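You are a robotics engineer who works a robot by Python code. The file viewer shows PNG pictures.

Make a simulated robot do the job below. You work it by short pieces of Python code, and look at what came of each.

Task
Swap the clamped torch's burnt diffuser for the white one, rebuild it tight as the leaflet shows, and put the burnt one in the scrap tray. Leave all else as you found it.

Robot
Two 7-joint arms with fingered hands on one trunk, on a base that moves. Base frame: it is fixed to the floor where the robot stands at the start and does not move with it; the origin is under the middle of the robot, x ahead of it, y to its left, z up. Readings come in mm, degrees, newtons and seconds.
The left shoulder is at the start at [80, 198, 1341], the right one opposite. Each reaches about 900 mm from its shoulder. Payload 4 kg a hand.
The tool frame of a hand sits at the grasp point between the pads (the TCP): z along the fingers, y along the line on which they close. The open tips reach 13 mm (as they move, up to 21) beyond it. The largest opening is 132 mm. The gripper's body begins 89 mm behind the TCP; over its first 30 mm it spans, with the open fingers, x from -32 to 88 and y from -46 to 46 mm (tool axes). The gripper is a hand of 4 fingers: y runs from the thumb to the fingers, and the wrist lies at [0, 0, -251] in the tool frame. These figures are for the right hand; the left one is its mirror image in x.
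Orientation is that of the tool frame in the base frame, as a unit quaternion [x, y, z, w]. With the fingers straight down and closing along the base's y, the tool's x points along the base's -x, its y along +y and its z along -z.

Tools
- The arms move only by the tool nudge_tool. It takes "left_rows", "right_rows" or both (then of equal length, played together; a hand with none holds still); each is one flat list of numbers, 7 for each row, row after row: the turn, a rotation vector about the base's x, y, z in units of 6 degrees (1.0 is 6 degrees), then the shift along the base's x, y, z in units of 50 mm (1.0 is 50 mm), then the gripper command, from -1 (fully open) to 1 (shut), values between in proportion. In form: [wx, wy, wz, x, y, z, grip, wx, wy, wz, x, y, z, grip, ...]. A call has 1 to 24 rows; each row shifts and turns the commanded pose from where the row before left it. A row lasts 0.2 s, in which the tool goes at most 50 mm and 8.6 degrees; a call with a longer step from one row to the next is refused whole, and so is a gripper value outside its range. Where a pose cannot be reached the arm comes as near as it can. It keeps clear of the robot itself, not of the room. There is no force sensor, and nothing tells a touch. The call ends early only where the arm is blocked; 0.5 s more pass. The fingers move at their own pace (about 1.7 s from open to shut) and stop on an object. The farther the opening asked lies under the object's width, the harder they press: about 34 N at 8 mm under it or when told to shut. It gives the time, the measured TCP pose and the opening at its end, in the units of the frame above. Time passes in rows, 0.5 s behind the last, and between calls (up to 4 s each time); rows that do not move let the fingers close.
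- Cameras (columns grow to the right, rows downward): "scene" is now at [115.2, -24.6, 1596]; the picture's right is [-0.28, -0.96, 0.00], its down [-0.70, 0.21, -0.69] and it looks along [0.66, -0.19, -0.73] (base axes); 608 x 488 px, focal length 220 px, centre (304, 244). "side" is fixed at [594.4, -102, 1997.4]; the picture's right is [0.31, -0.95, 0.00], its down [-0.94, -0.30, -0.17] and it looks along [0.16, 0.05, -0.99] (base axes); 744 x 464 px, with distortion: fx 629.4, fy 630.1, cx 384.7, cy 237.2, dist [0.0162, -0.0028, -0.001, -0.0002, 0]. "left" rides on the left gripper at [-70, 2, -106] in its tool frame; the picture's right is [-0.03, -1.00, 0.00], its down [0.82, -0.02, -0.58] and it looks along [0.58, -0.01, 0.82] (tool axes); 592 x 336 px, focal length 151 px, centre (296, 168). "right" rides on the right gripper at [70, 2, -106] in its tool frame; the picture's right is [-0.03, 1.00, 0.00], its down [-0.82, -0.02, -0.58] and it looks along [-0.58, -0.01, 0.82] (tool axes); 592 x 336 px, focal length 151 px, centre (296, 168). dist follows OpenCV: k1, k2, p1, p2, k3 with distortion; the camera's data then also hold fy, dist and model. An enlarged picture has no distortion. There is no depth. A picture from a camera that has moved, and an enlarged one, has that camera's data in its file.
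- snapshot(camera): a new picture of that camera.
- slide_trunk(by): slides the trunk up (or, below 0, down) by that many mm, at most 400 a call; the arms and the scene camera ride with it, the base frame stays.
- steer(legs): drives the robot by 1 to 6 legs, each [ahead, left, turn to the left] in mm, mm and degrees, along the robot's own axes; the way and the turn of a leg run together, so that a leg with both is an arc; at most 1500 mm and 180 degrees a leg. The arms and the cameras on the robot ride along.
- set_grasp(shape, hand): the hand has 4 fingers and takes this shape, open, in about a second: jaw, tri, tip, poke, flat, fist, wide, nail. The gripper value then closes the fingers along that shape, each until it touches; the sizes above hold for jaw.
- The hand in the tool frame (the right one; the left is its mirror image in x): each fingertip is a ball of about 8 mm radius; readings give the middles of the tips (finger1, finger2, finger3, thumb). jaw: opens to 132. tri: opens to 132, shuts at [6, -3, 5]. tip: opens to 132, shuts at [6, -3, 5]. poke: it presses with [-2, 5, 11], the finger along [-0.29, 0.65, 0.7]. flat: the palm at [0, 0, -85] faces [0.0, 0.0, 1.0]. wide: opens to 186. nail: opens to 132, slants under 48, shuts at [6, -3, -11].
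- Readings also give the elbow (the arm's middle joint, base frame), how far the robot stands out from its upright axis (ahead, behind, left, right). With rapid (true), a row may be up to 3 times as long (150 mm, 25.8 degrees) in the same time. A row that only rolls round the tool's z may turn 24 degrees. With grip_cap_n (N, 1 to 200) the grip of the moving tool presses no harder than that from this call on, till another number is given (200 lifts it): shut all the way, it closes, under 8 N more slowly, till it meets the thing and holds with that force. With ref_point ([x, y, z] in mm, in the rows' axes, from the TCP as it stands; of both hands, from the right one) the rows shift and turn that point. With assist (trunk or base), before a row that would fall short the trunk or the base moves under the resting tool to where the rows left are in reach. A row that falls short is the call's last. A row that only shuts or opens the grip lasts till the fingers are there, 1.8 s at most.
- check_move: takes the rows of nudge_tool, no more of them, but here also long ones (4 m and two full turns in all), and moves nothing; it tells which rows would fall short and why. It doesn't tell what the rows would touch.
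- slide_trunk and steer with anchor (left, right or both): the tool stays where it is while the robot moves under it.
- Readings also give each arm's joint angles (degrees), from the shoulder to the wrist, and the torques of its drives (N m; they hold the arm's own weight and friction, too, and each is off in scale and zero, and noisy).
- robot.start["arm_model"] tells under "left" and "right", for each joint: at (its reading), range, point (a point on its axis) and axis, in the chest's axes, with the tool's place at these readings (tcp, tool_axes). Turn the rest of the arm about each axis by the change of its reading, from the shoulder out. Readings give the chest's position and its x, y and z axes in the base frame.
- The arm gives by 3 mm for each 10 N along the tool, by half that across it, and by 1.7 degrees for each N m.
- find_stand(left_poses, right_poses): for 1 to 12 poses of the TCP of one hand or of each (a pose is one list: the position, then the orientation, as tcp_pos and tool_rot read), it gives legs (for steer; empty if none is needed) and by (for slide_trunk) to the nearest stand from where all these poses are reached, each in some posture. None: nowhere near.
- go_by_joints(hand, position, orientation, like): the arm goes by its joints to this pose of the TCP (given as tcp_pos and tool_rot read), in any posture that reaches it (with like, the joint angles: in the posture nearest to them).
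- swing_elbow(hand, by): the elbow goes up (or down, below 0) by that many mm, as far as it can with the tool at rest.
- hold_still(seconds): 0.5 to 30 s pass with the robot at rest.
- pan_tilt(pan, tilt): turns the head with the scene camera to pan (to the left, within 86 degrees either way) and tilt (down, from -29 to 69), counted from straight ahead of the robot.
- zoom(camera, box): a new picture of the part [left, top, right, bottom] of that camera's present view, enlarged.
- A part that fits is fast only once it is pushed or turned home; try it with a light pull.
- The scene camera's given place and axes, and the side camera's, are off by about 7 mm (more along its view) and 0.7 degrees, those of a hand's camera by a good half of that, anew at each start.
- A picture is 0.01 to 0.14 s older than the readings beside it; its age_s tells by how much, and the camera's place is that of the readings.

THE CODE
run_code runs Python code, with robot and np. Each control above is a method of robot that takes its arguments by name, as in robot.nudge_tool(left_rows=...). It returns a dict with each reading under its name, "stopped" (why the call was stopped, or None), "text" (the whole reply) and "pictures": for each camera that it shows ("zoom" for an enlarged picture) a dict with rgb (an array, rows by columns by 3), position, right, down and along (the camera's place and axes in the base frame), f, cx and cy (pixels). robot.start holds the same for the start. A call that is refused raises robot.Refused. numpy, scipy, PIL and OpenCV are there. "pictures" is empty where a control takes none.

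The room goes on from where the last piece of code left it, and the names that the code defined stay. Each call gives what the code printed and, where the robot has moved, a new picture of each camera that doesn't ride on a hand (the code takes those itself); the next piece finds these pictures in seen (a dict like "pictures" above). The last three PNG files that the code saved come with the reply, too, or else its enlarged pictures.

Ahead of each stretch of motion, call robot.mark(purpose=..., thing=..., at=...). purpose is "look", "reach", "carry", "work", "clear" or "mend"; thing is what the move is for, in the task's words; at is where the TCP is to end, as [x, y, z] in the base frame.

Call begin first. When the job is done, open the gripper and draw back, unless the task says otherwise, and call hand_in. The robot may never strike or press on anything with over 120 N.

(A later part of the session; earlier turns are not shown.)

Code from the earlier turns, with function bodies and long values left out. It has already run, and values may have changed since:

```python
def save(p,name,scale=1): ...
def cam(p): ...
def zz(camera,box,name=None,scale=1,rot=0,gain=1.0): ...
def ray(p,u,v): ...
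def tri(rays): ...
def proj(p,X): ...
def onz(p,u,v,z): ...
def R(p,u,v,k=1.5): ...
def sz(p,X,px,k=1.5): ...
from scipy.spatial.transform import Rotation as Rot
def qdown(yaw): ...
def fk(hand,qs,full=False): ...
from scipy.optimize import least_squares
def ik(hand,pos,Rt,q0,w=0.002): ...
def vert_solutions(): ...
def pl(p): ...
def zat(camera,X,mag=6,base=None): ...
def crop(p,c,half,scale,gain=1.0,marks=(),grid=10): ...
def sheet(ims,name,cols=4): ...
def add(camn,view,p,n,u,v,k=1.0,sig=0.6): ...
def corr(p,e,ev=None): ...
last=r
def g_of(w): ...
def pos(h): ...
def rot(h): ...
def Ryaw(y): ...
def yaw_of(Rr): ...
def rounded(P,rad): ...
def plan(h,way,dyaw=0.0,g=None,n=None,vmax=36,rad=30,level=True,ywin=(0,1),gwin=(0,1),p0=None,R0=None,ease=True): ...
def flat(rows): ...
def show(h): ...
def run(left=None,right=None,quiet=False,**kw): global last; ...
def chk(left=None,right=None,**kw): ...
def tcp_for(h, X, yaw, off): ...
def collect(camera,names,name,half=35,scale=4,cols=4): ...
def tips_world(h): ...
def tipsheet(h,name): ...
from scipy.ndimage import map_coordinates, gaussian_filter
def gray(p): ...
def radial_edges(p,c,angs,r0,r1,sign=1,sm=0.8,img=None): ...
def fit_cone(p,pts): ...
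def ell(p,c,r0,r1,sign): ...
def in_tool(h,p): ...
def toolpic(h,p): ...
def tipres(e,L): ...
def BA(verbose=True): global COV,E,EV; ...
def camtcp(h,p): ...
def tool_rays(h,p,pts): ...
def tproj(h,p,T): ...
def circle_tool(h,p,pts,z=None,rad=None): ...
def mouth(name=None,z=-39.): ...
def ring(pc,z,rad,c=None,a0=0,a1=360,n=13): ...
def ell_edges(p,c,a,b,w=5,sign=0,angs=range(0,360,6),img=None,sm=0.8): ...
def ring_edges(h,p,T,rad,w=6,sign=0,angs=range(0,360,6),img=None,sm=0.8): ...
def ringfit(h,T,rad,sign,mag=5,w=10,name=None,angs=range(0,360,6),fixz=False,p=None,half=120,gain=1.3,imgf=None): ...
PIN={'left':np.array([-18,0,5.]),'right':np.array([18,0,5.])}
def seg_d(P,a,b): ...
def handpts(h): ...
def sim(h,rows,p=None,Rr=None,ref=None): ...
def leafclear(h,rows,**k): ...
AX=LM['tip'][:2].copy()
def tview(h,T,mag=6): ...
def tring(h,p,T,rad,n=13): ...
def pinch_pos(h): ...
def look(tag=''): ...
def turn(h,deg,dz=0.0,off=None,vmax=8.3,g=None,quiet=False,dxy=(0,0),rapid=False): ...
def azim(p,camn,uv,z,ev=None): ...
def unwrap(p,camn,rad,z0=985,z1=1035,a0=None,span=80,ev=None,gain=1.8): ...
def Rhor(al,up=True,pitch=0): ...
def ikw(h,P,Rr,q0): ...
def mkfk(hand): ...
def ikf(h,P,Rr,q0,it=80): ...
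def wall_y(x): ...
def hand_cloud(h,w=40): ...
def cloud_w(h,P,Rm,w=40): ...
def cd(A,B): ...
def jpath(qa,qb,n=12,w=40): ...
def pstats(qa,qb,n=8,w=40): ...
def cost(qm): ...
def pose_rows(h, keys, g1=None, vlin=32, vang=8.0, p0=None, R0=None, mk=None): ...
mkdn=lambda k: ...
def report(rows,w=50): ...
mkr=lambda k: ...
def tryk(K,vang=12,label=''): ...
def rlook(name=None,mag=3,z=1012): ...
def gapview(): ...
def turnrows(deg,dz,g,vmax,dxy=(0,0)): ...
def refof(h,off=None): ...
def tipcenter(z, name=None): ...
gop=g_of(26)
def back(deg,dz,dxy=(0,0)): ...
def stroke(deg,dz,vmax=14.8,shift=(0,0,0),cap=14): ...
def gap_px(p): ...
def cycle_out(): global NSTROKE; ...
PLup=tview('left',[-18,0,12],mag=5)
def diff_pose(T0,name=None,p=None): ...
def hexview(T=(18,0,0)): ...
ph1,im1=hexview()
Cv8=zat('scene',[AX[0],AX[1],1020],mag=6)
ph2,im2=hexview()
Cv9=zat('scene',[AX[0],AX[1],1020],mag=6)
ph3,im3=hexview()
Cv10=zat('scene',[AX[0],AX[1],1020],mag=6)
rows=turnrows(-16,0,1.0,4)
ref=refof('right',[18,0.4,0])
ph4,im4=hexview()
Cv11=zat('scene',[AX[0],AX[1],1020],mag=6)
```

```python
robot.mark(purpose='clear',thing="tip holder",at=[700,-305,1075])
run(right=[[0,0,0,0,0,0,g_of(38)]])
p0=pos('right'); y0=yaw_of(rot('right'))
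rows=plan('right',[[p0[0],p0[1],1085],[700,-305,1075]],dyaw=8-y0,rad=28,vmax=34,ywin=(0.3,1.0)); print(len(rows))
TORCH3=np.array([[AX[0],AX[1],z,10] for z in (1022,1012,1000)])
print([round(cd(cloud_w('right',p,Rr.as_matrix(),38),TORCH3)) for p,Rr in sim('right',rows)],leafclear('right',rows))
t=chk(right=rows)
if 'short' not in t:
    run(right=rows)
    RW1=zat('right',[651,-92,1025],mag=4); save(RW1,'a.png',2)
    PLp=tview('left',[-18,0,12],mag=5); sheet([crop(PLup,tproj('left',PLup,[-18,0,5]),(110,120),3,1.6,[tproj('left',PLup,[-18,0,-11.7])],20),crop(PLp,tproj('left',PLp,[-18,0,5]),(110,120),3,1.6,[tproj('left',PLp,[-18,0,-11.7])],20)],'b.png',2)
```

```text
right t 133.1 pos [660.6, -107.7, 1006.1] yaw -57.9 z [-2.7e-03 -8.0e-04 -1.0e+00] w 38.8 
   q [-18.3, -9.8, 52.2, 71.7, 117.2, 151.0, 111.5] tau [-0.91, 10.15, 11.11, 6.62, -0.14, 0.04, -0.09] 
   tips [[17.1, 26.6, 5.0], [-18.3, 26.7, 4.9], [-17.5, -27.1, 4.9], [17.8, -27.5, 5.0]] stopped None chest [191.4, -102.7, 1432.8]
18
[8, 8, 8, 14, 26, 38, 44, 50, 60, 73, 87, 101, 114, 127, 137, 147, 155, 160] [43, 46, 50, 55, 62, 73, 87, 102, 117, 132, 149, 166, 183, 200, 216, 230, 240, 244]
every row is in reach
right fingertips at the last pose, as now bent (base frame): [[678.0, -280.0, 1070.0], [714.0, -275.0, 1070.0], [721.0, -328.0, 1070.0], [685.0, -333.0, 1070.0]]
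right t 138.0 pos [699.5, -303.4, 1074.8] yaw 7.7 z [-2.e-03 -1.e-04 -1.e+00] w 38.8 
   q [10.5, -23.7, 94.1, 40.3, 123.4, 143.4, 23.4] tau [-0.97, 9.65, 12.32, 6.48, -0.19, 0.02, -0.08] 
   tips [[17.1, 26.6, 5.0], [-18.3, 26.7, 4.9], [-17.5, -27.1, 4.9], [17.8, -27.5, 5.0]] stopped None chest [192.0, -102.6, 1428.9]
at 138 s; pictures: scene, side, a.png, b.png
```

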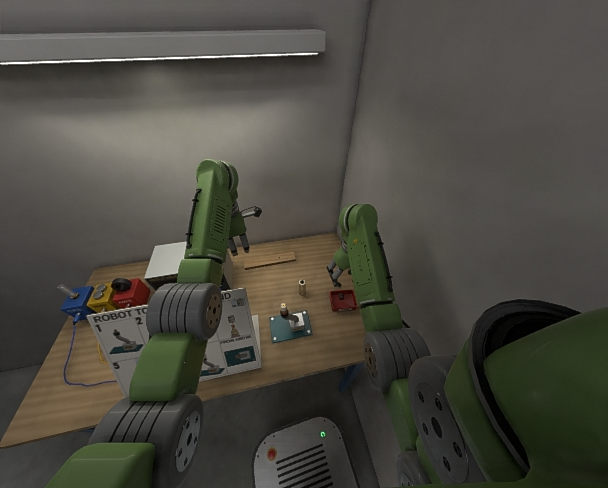

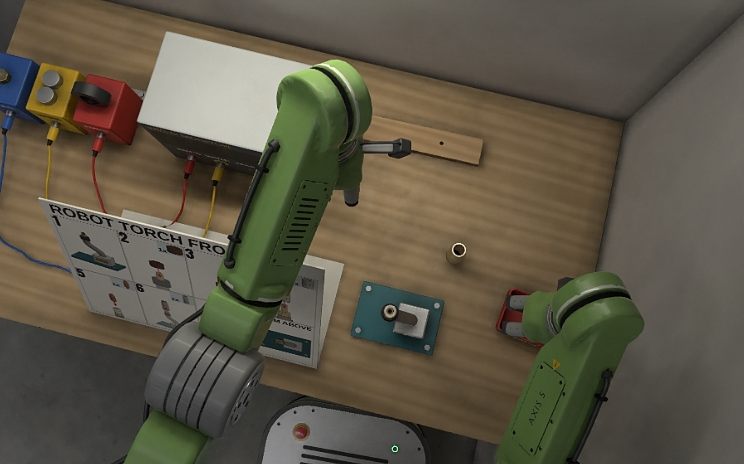

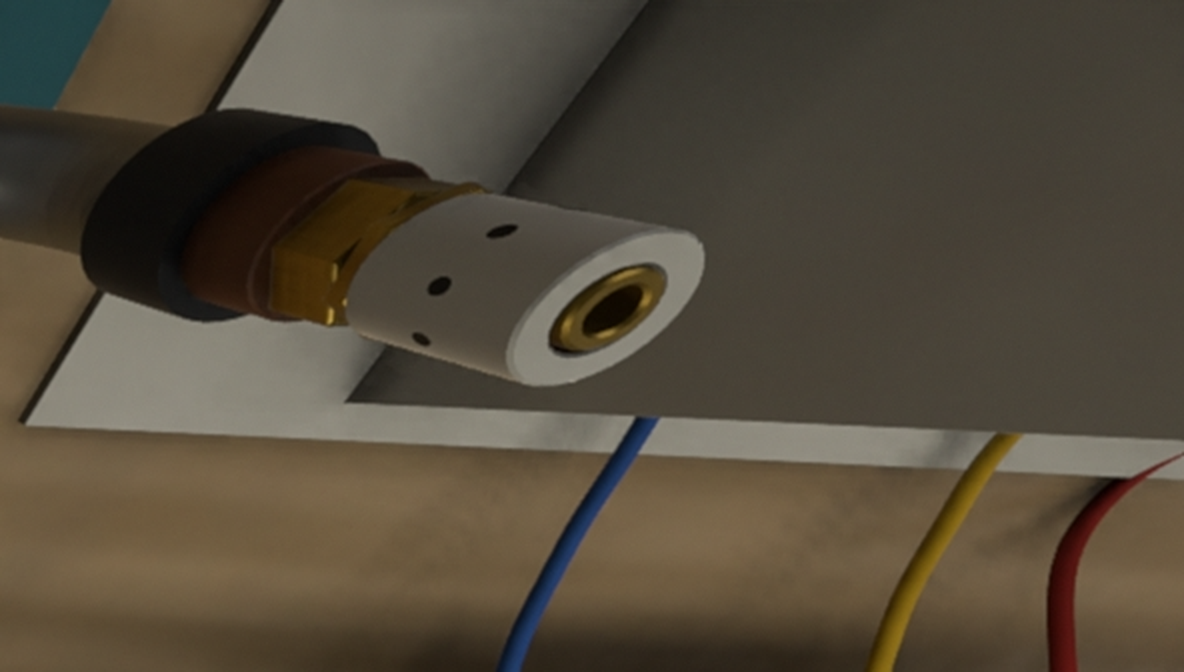

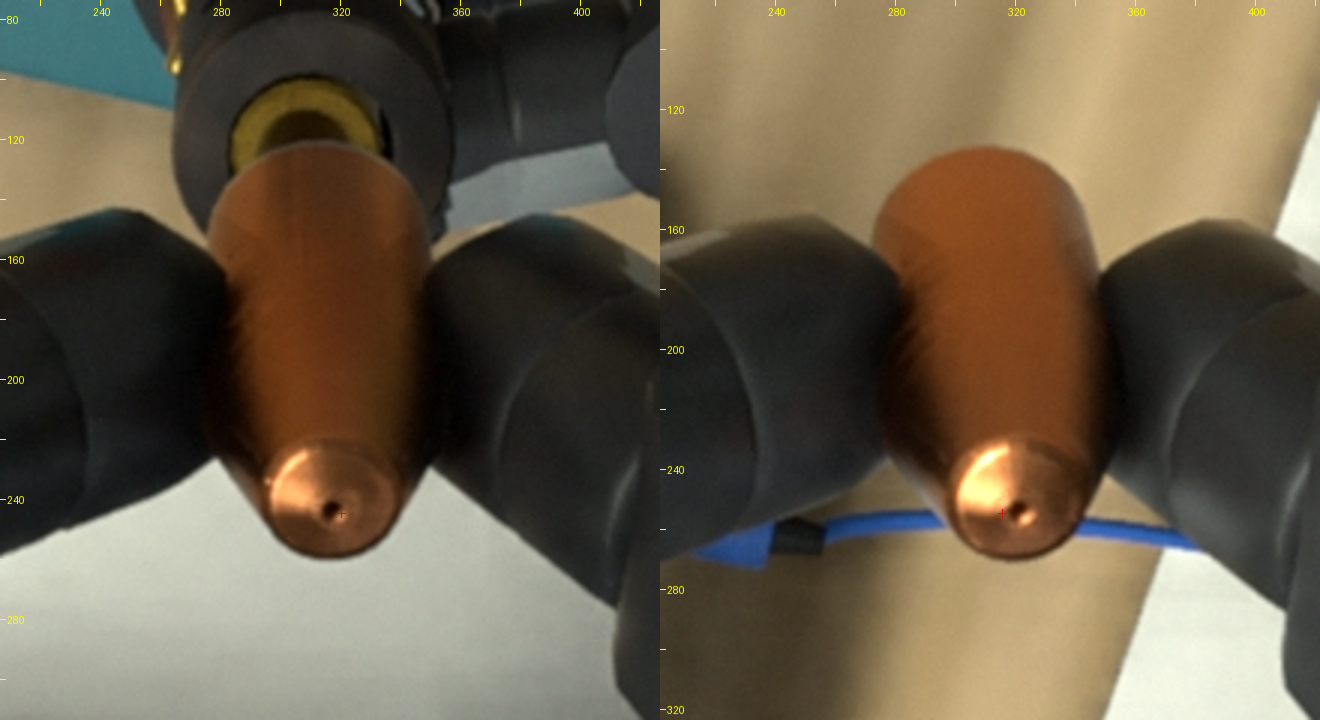

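```python
def redness(p): a=np.array(p['rgb']).astype(float); return (a[...,0]-a[...,1])/(a.sum(2)+30)*300
def tip_pose(p,zt=-11.7,name=None):
    c=tproj('left',p,[-18,0,zt]); g=gaussian_filter(gray(p),1.3)-gaussian_filter(gray(p),4.5); u0,v0=int(c[0]),int(c[1])
    w=g[v0-13:v0+14,u0-13:u0+14]; j,i=np.unravel_index(np.argmin(w),w.shape); uv=(u0-13+i,v0-13+j)
    o,D=tool_rays('left',p,[uv]); T=o+D[0]*(zt-o[2])/D[0][2]
    B=np.array([-18,0.5,zt+31.0])
    for ww in (12,5):
        e=ring_edges('left',p,B,6.5,ww,-1,range(105,256,5),img=redness(p)); o,D=tool_rays('left',p,e); Q=o[:2]+D[:,:2]*((B[2]-o[2])/D[:,2])[:,None]
        s=least_squares(lambda x:np.hypot(Q[:,0]-x[0],Q[:,1]-x[1])-6.5,B[:2],loss='soft_l1',f_scale=.1); B[:2]=s.x
    print('top',T.round(2),'bottom',B.round(2),'sd',np.std(s.fun).round(2),'tilt deg',np.degrees((B-T)[:2]/31).round(1))
    return T,B,crop(p,tproj('left',p,[-18,0,5]),(110,120),3,1.6,list(e)+[uv],20)
T1,B1,i1=tip_pose(PLup); T2,B2,i2=tip_pose(PLp); sheet([i1,i2],'a.png',2)
Rz_=zat('right',pos('left')+rot('left').apply([-18,0,10]),mag=6); save(Rz_,'b.png',2)
```

```text
top [-18.28   0.5  -11.7 ] bottom [-18.4    0.45  19.3 ] sd 0.17 tilt deg [-0.2 -0.1]
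top [-18.31  -0.6  -11.7 ] bottom [-18.29   0.32  19.3 ] sd 0.11 tilt deg [0.  1.7]
at 138 s; pictures: a.png, b.png
```

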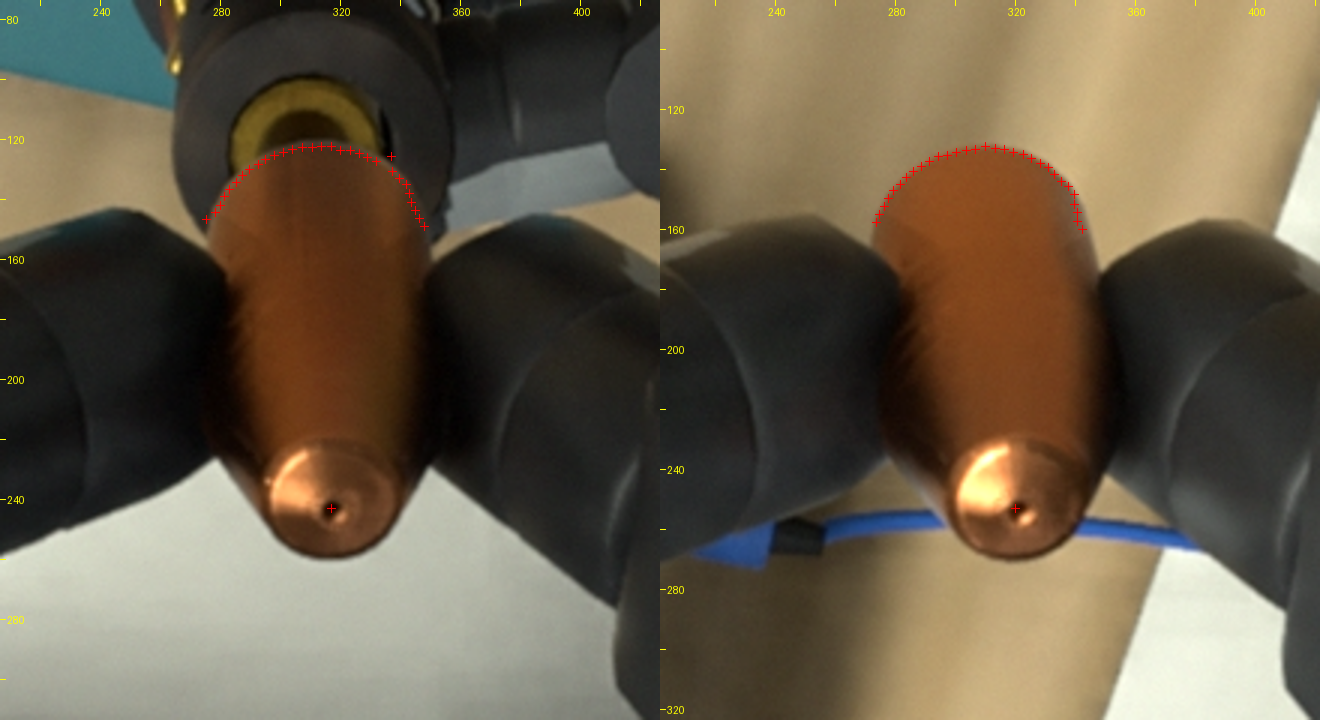

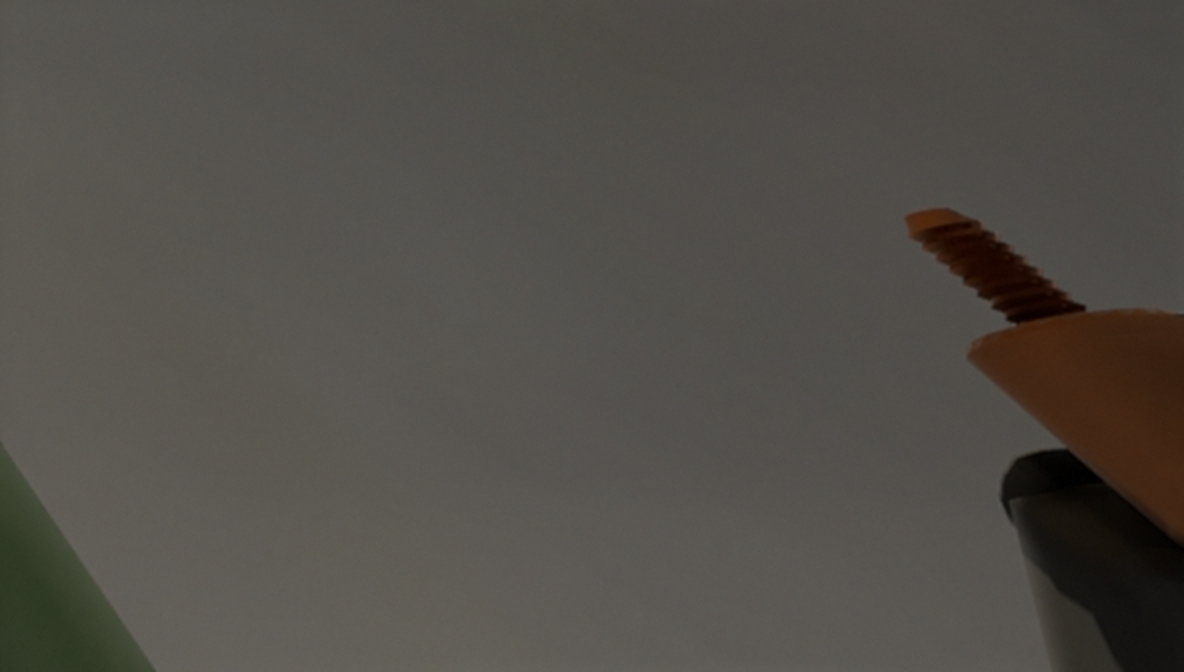

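```python
a=(B2-T2)/np.linalg.norm(B2-T2); STUB=B2+9*a; R0_=rot('left'); aw=R0_.apply(a); cr=np.cross(aw,[0,0,-1.]); dR=Rot.from_rotvec(cr); R1_=dR*R0_; print(np.degrees(cr),STUB)
tg=np.array([650.7,-91.3,1031.2+8])-R1_.apply(STUB); print(tg)
p0=pos('left'); rows=plan('left',[[775,-62,1140],[tg[0]+5,tg[1],1100],tg],rad=50,vmax=34,level=False); n=len(rows)
for r_ in rows: r_[:3]=list(np.degrees(cr)/6/n)
print(n,leafclear('left',rows)); t=chk(left=rows)
if 'short' not in t:
    robot.mark(purpose='carry',thing="contact tip",at=[float(x) for x in tg])
    run(left=rows)
    PLa=tview('left',[-18,0,15],mag=5); T3,B3,i3=tip_pose(PLa); crop(PLa,tproj('left',PLa,[-18,0,15]),(110,130),3,1.5,[],20).save('a.png')
    RA=zat('right',[651,-92,1042],mag=6); save(RA,'b.png',2)
    CA=zat('scene',[651,-92,1040],mag=6); crop(CA,(307,244),(60,60),6,1.6).save('c.png')
```

```text
[-0.84436446  1.74329956  0.        ] [-18.28310243   0.58779831  28.29602361]
[ 645.94679639  -73.62448957 1067.48896746]
11 [74, 68, 64, 65, 65, 64, 68, 62, 55, 55, 56]
every row is in reach
left fingertips at the last pose, as now bent (base frame): [[660.0, -87.0, 1063.0], [644.0, -54.0, 1062.0], [634.0, -57.0, 1063.0], [638.0, -93.0, 1063.0]]
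left t 140.7 pos [643.8, -74.0, 1066.6] yaw -74.2 z [-0.0284 -0.0111 -0.9995] w 5.0 
   q [-31.1, -4.8, 69.2, 50.5, 113.8, 156.6, 151.9] tau [3.3, 11.23, 12.9, 6.08, 0.03, -0.09, -0.09] 
   tips [[-18.5, 10.9, 4.4], [17.6, 4.6, 4.7], [18.1, -6.0, 3.6], [-18.1, -12.2, 4.5]] stopped None chest [190.4, -103.3, 1431.8]
top [-18.31  -0.6  -11.7 ] bottom [-18.29   0.26  19.3 ] sd 0.06 tilt deg [0.  1.6]
at 141 s; pictures: scene, side, a.png, b.png, c.png
```

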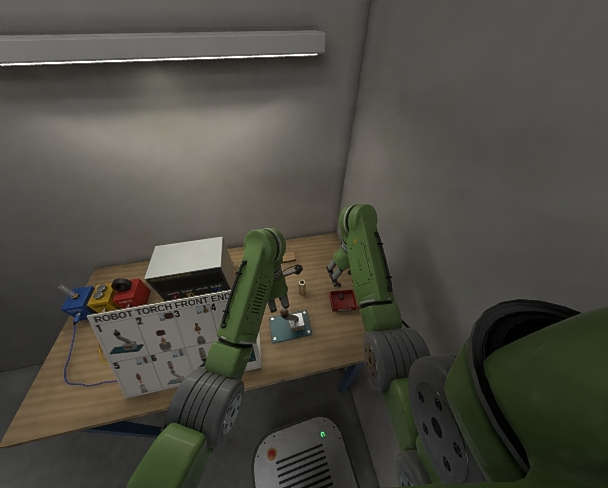

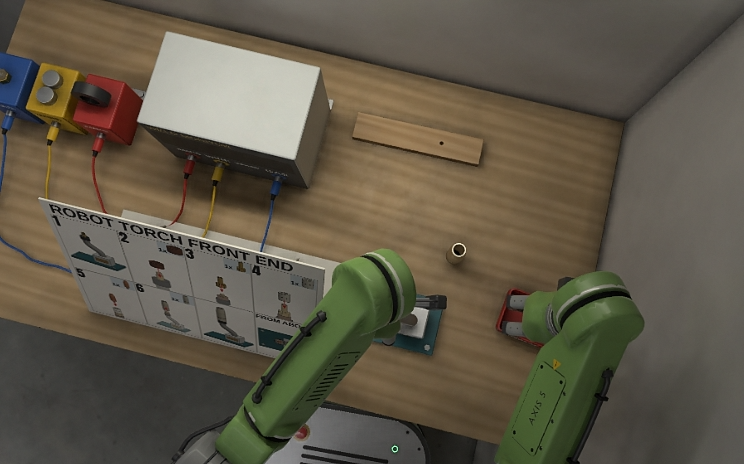

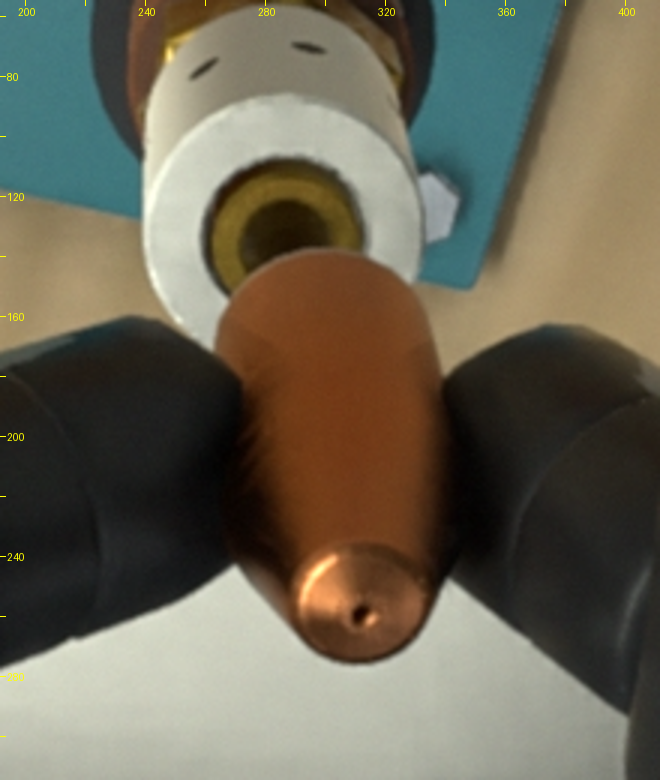

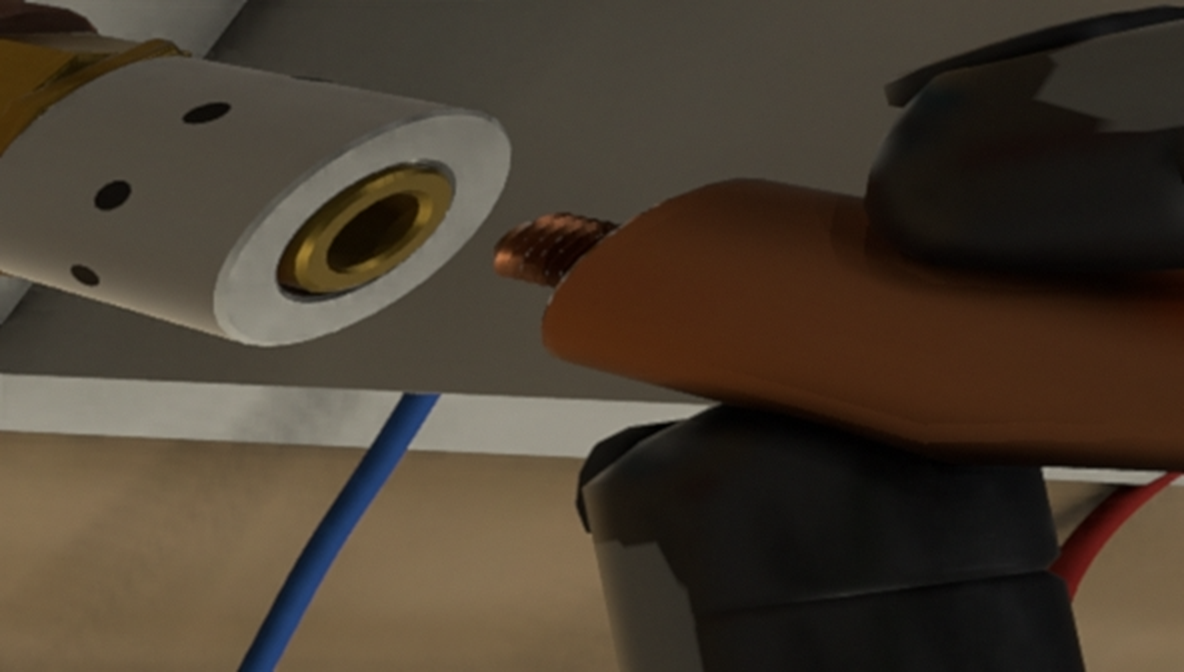

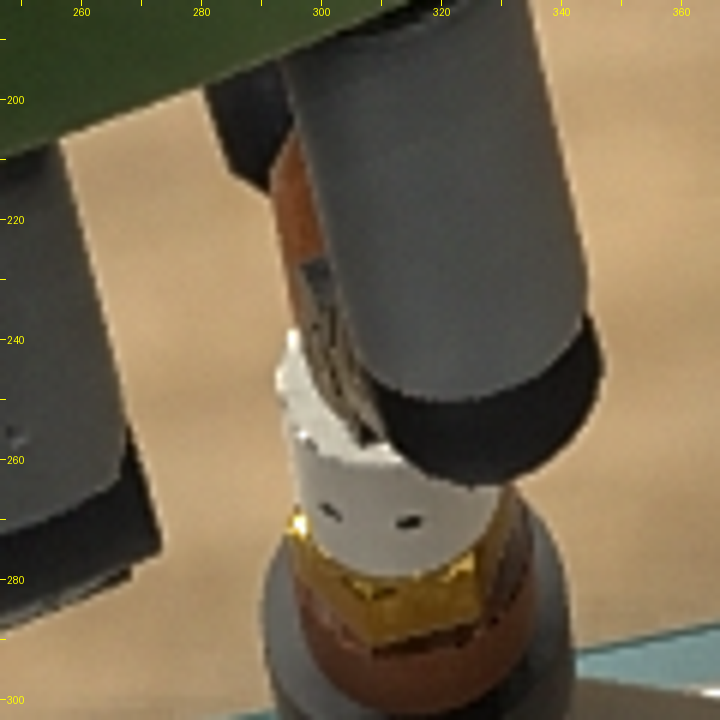

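```python
Rm=Rot.from_matrix([camtcp('left',PLa)[1],rot('left').as_matrix()]).mean(); print(camtcp('left',PLa)[0])
Sd,_=ringfit('left',[-18.3,3.0,35.7],4.55,-1,p=PLa,w=4,fixz=True,angs=range(80,281,6),name='a.png',half=60,imgf=lambda p:(lambda a:a[...,0]-a[...,2])(np.array(p['rgb']).astype(float)))
Sw,_=ringfit('left',[-18.3,3.0,36.7],5.5,1,p=PLa,w=4,fixz=True,angs=range(80,281,6))
a=(B3-T3)/np.linalg.norm(B3-T3); STUB=B3+9*a; print('axis in world',Rm.apply(a))
dL=Rm.apply(Sd-STUB); print('stem - stub end (left camera)',dL)
pc=corr(RA,E['right'])
Xs=onz(pc,183.5,114.5,1031.1); print('stem from right cam',Xs)
Xe=Xs-dL
def wring(pc,X,rad): return [proj(pc,np.array(X)+[rad*np.cos(t),rad*np.sin(t),0]) for t in np.linspace(0,2*np.pi,17)]
mk=wring(pc,Xs,4.55)+wring(pc,Xe+[0,0,1.2],2.4)+wring(pc,Xe+[0,0,9],6.5)+wring(pc,Xe+[0,0,30],6.5)
crop(RA,(340,140),(230,100),3,1.7,mk,20).save('b.png')
```

```text
[ 646.09896894  -73.48988239 1066.64190105]
ring in tool [-19.02   2.45  35.7 ] r 4.92 sd 0.145 camtcp [ 646.1  -73.5 1066.6]
ring in tool [-19.09   2.54  36.7 ] r 5.5 sd 0.081 camtcp [ 646.1  -73.5 1066.6]
axis in world [-0.00124899 -0.00305585 -0.99999455]
stem - stub end (left camera) [ 1.86615433 -0.2705203  -7.45549853]
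stem from right cam [ 651.6554071   -93.49315741 1031.1       ]
at 141 s; pictures: a.png, b.png
```

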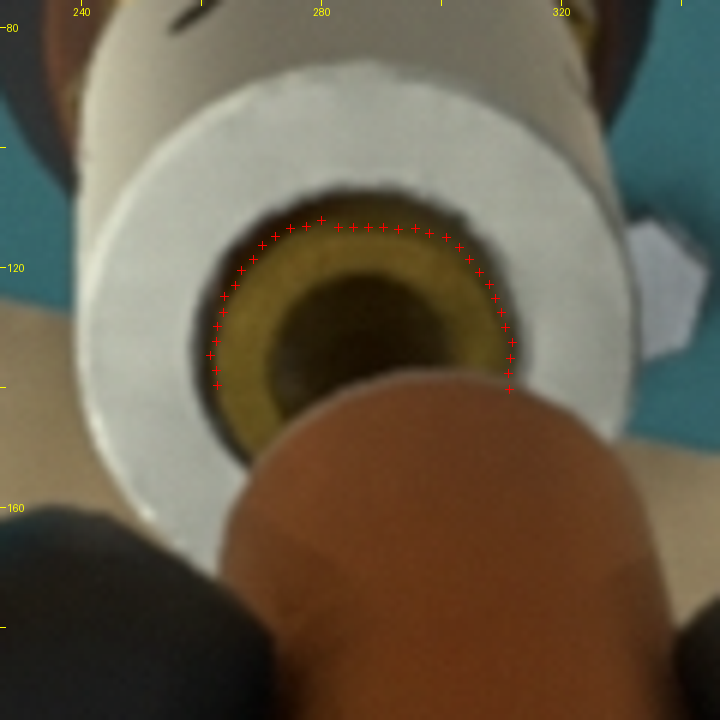

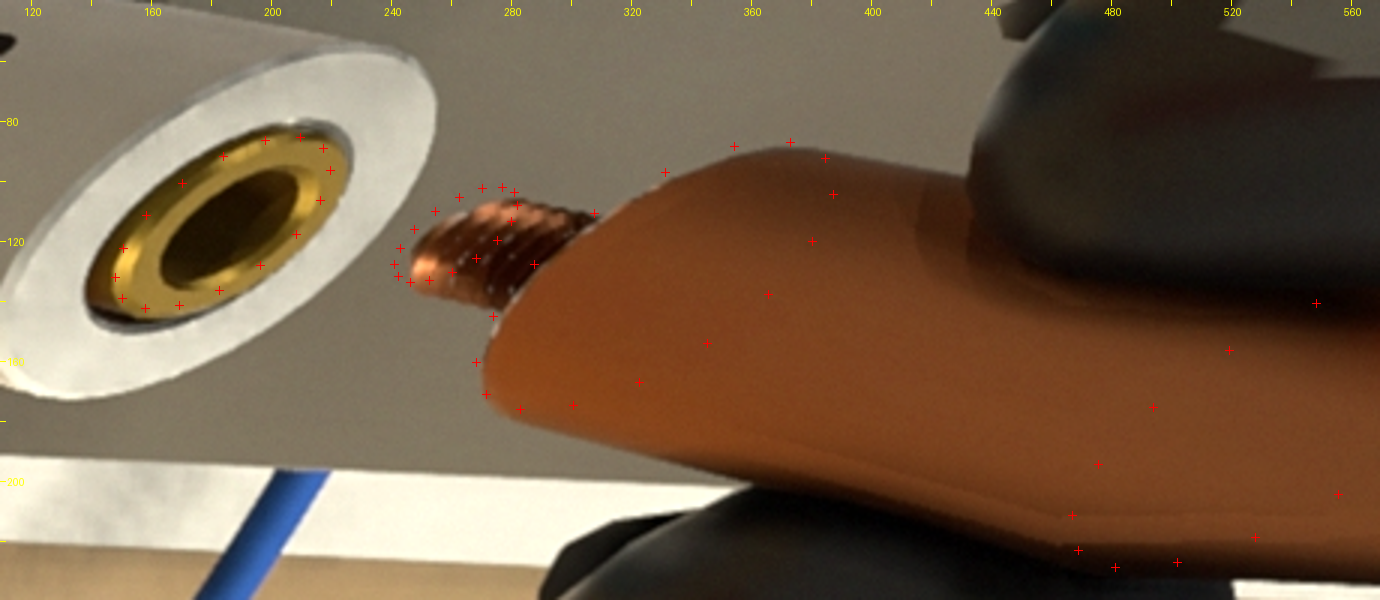

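```python
rows=[[0,0,0,1.2/50,-0.17/50,-1/50,1.0],[0,0,0,0.55/50,-0.08/50,-1.5/50,1.0]]+[[0,0,0,0,0,-x/50,1.0] for x in (2,2,2,1.5)]
robot.mark(purpose='carry',thing="contact tip",at=[float(x) for x in pos('left')+[1.8,-0.2,-15]])
run(left=rows)
PLb=tview('left',[-18,0,15],mag=5); T4,B4,i4=tip_pose(PLb); crop(PLb,tproj('left',PLb,[-18,0,15]),(110,130),3,1.5,[],20).save('a.png')
RB=zat('right',[651,-92,1038],mag=6); save(RB,'b.png',2)
```

```text
left t 142.4 pos [647.1, -72.6, 1056.7] yaw -74.2 z [-0.0284 -0.0111 -0.9995] w 4.6 
   q [-30.9, -3.6, 65.8, 52.1, 115.4, 154.9, 153.2] tau [3.56, 12.66, 12.96, 5.74, 0.02, -0.1, -0.07] 
   tips [[-17.9, 12.3, 5.1], [17.6, 4.6, 4.7], [18.1, -6.0, 3.6], [-18.1, -12.2, 4.5]] stopped None chest [189.9, -103.3, 1431.8]
top [-18.47  -0.08 -11.7 ] bottom [-18.44   0.35  19.3 ] sd 0.23 tilt deg [0.  0.8]
at 142 s; pictures: scene, side, a.png, b.png
```

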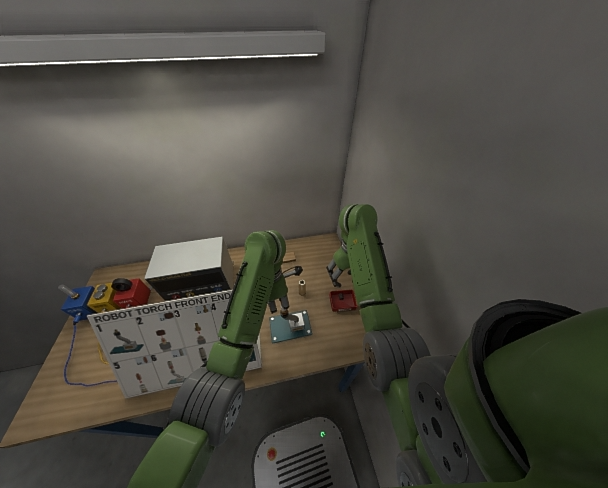

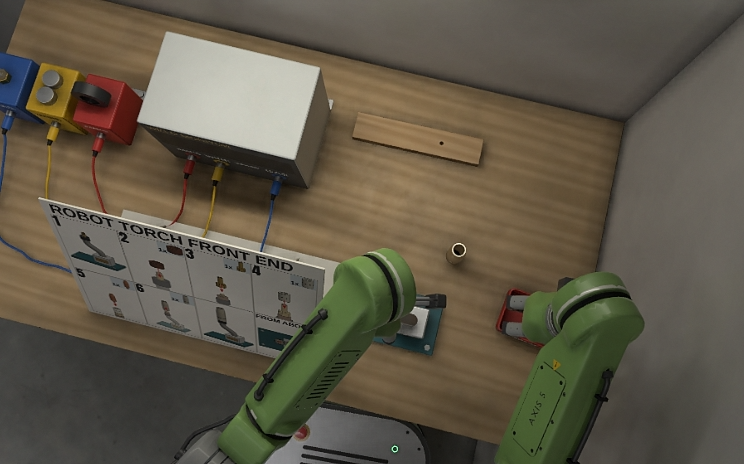

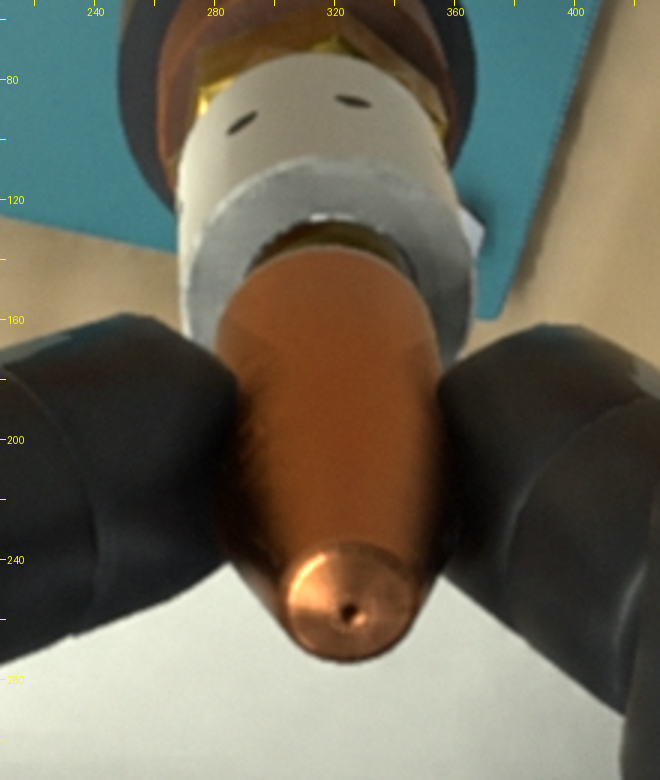

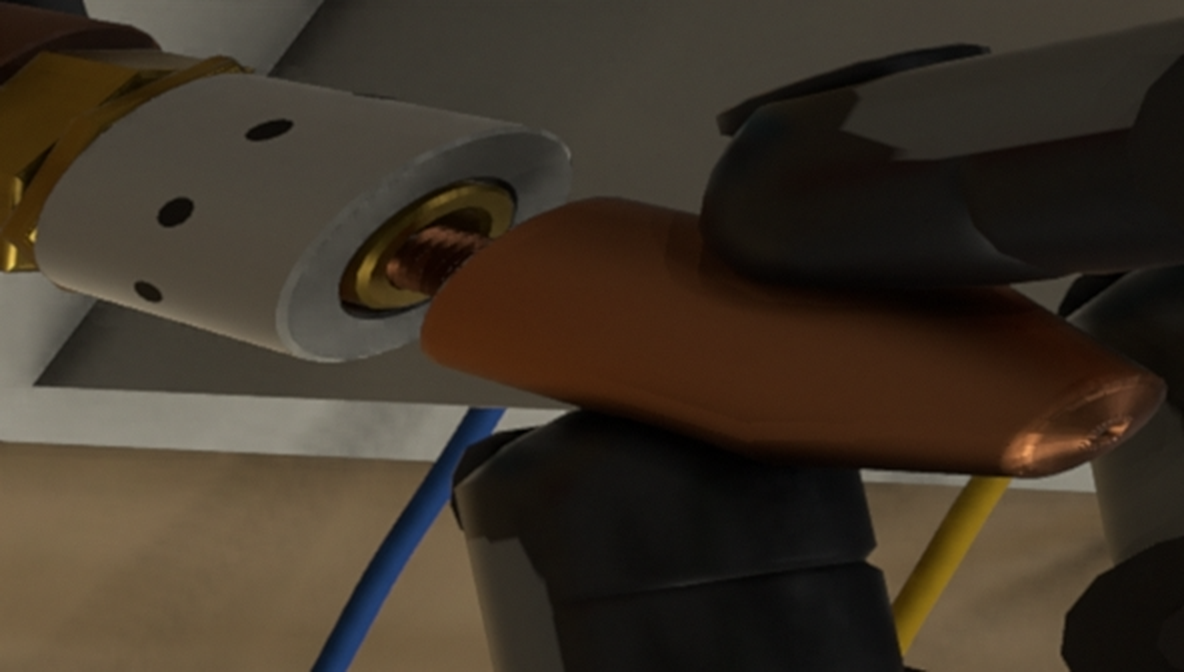

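```python
robot.mark(purpose='work',thing="contact tip",at=[float(x) for x in tcp_for('left',[AX[0],AX[1],1047],-24,PIN['left'])])
run(left=[[0,0,0,0,0,-x/50,1.0] for x in (1.5,2,1.7)])
RC=zat('right',[651,-92,1038],mag=6); show_=crop(RC,(296,140),(296,120),2,1.7,[],20)
print(pinch_pos('left'))
if last['left_joint torques'][2]<12.4:
    run(left=turnrows(-308,-0.7,1.0,14),ref_point=refof('left',[-18.45,0.3,12]),rapid=True)
    RD=zat('right',[651,-92,1038],mag=6); sheet([show_,crop(RD,(296,140),(296,120),2,1.7,[],20)],'a.png',1)
    PLc=tview('left',[-18,0,15],mag=5); T5,B5,i5=tip_pose(PLc); i5.save('b.png'); print(pinch_pos('left'))
else: show_.save('a.png')
```

```text
left t 143.5 pos [645.6, -73.1, 1052.9] yaw -74.2 z [-0.0281 -0.0139 -0.9995] w 4.6 
   q [-30.9, -3.5, 64.7, 53.0, 116.1, 154.3, 153.8] tau [4.23, 10.02, 11.96, 4.8, -0.25, -0.28, -0.06] 
   tips [[-18.4, 11.3, 4.8], [17.6, 4.6, 4.7], [18.1, -6.0, 3.6], [-18.1, -12.2, 4.5]] stopped None chest [189.1, -102.0, 1429.7]
[ 650.4  -90.5 1048. ]
left t 148.7 pos [634.3, -84.6, 1052.9] yaw -22.5 z [-0.0066 -0.0333 -0.9994] w 4.5 
   q [-32.5, -14.9, 96.5, 20.8, 136.6, 127.5, -133.2] tau [4.59, 10.61, 14.09, 6.78, -0.75, -0.75, 0.0] 
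   tips [[-18.0, 11.9, 5.1], [17.6, 4.6, 4.7], [18.1, -6.0, 3.6], [-18.1, -12.2, 4.5]] stopped None chest [189.4, -102.1, 1425.3]
top [-18.39  -0.45 -11.7 ] bottom [-17.96   0.34  19.3 ] sd 0.06 tilt deg [0.8 1.5]
[ 650.9  -91.6 1048. ]
at 149 s; pictures: scene, side, a.png, b.png
```

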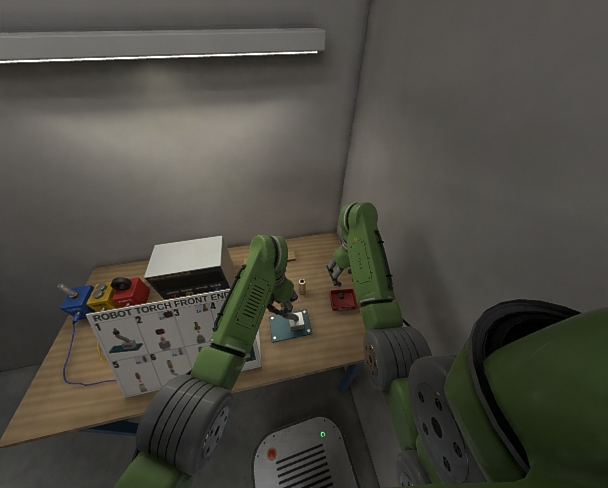

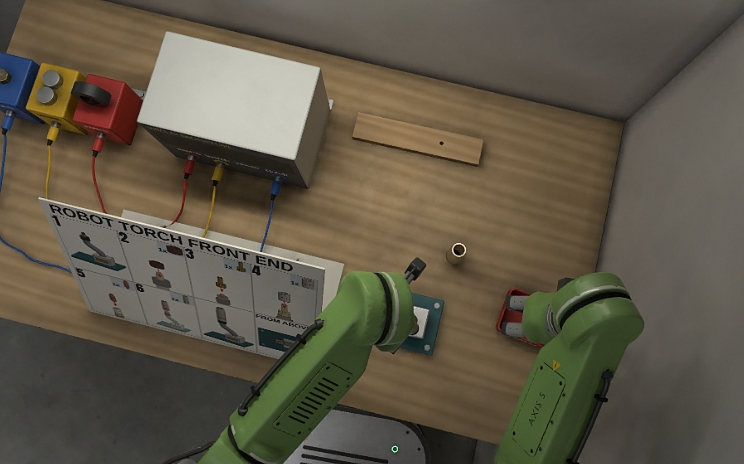

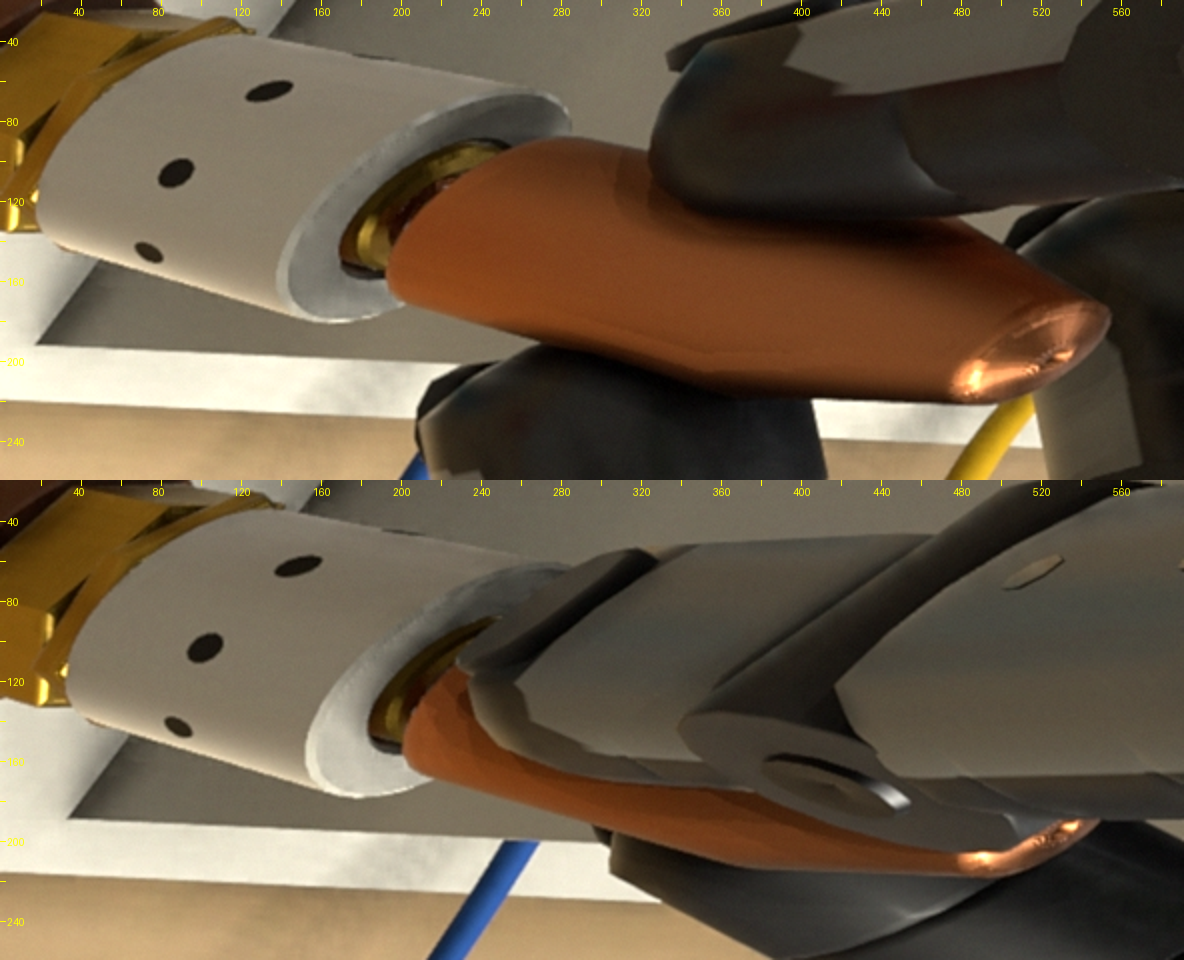

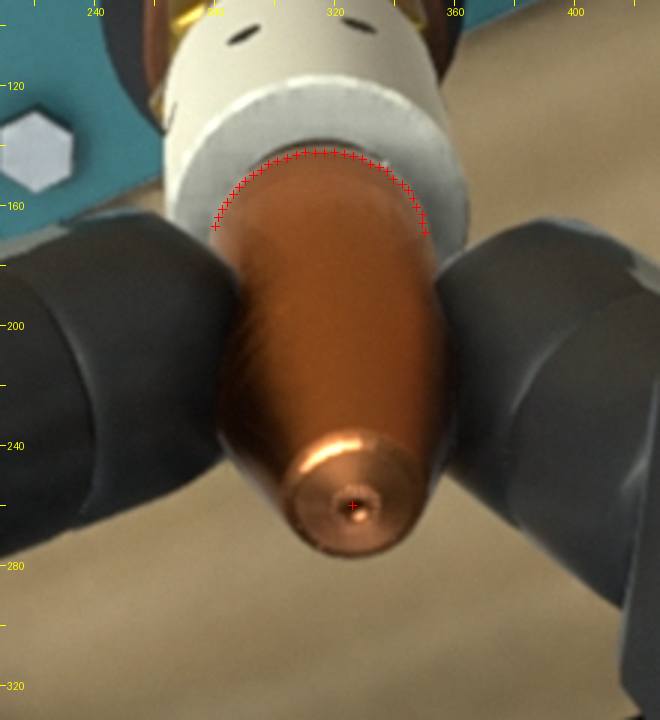

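```python
def backrows(deg,dz,g,vmax=22,level=True,dxy=(0,0)):
    R0_=rot('left'); lev=(Ryaw(yaw_of(R0_))*R0_.inv()).as_rotvec() if level else np.zeros(3)
    n=int(np.ceil(abs(deg)/vmax)+1); w=np.ones(n); w[0]=w[-1]=0.5; s=np.r_[0,np.cumsum(w)]/w.sum()
    Rs=[Rot.from_euler('z',deg*x,degrees=True)*Rot.from_rotvec(lev*x) for x in s]
    return [list(np.degrees((Rs[i]*Rs[i-1].inv()).as_rotvec())/6)+[dxy[0]*(s[i]-s[i-1])/50,dxy[1]*(s[i]-s[i-1])/50,dz*(s[i]-s[i-1])/50,g] for i in range(1,n+1)]
def backin(level=False,dz=0.0):
    robot.mark(purpose='work',thing="contact tip",at=[float(x) for x in tcp_for('left',[AX[0],AX[1],1047],286,PIN['left'])])
    run(left=[[0,0,0,0,0,0,gop]]+backrows(308,dz,gop,level=level),ref_point=refof('left',[-18,0,5]),rapid=True)
def tipstate(name=None):
    pr=zat('right',[651,-92,1038],mag=6); pl=tview('left',[-18,0,10],mag=5)
    return pr,pl
backin(level=True,dz=0.0)
RE,PLd=tipstate(); T6,B6,i6=tip_pose(PLd,zt=-12.6); i6.save('b.png'); crop(RE,(296,140),(296,120),2,1.7,[],20).save('a.png'); print(pinch_pos('left'),camtcp('left',PLd)[0])
```

```text
left t 153.2 pos [646.4, -74.8, 1052.4] yaw -74.2 z [-4.0e-04  2.8e-03 -1.0e+00] w 25.3 
   q [-31.9, 0.0, 54.0, 64.4, 104.5, 165.1, 144.2] tau [2.85, 12.29, 12.29, 4.63, 0.01, -0.06, -0.03] 
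   tips [[-18.5, 20.8, 4.7], [17.7, 20.8, 5.1], [17.8, -20.8, 4.5], [-17.6, -21.3, 5.1]] stopped None chest [190.2, -102.1, 1428.1]
top [-17.63   0.13 -12.6 ] bottom [-17.54   0.03  18.4 ] sd 0.19 tilt deg [ 0.2 -0.2]
[ 651.3  -92.1 1047.3] [ 647.37664896  -75.23074293 1052.84775025]
at 153 s; pictures: scene, side, b.png, a.png
```

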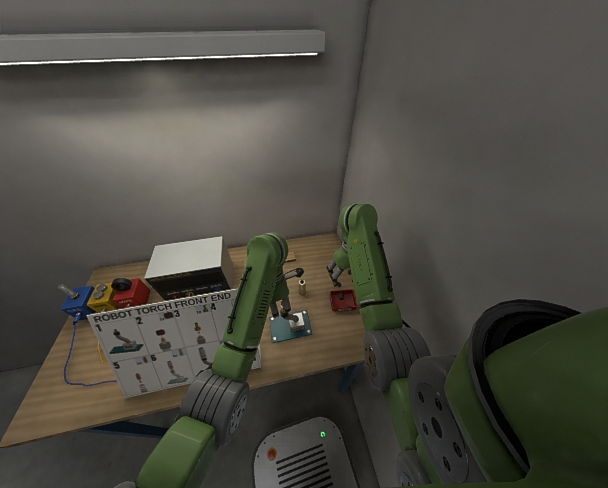

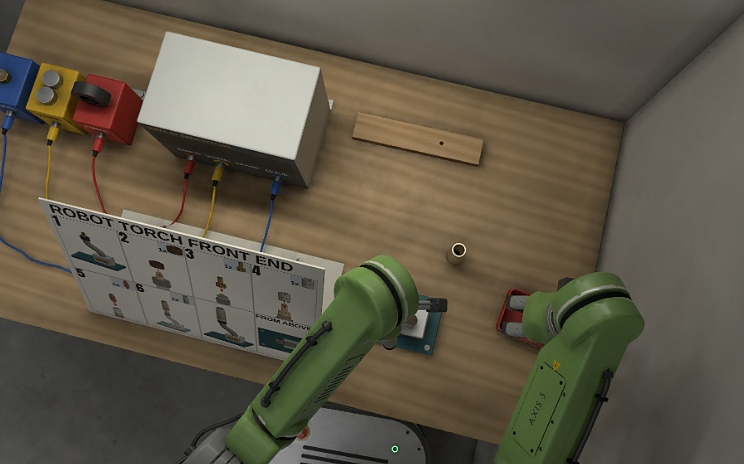

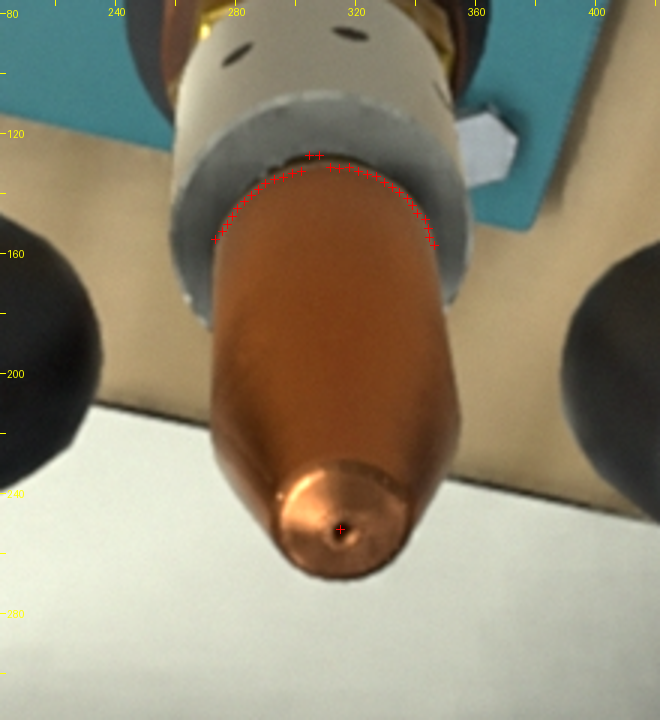

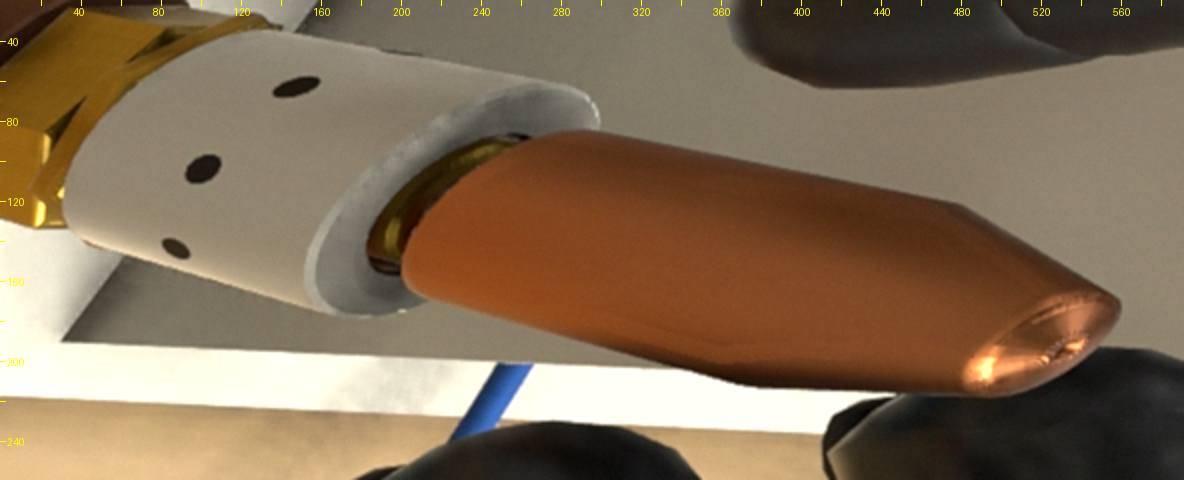

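```python
print(last.keys())
print(pos('left'), pos('right'))
```

```text
dict_keys(['stopped', 'text', 'time_s', 'left_tcp_pos', 'left_tool_rot', 'left_gripper_width', 'left_shape', 'left_fingertips', 'left_joint angles', 'left_joint torques', 'left_elbow', 'right_tcp_pos', 'right_tool_rot', 'right_gripper_width', 'right_shape', 'right_fingertips', 'right_joint angles', 'right_joint torques', 'right_elbow', "left joints allow a turn about the tool's z of", 'trunk travel left (down, up)', 'robot x, y, heading', 'stands out', 'chest position', 'chest axes', 'head pan, tilt', 'pictures'])
[ 646.4  -74.8 1052.4] [ 698.9 -303.2 1074.7]
at 153 s; pictures: none, as the robot has not moved
```

```python
r=stroke(-308,-0.7,cap=14)
print(r['stopped'], r['left_gripper_width'], r['left_joint torques'])
T,B,im=tip_pose(tview('left',[-18,0,10],mag=5),zt=-12.6)
pr=zat('right',[651,-92,1038],mag=6)
im.save('a.png'); crop(pr,proj(pr,[651,-92,1036]),(150,100),3,1.3,[],20).save('b.png')
```

```text
left t 159.3 pos [634.7, -84.7, 1051.2] yaw -22.6 z [-8.2e-03 -4.0e-04 -1.0e+00] w 5.6 
   q [-33.6, -13.8, 96.3, 19.3, 134.4, 127.9, -132.7] tau [3.69, 11.42, 15.69, 6.86, -0.18, -0.18, 0.01] 
   tips [[-17.7, 10.5, 5.2], [18.1, 4.0, 4.6], [17.8, -5.6, 4.2], [-17.2, -13.2, 5.0]] stopped None chest [190.4, -102.9, 1424.9]
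None 5.6 [3.69, 11.42, 15.69, 6.86, -0.18, -0.18, 0.01]
top [-17.65  -0.89 -12.6 ] bottom [-17.54  -1.1   18.4 ] sd 0.06 tilt deg [ 0.2 -0.4]
at 159 s; pictures: scene, side, a.png, b.png
```

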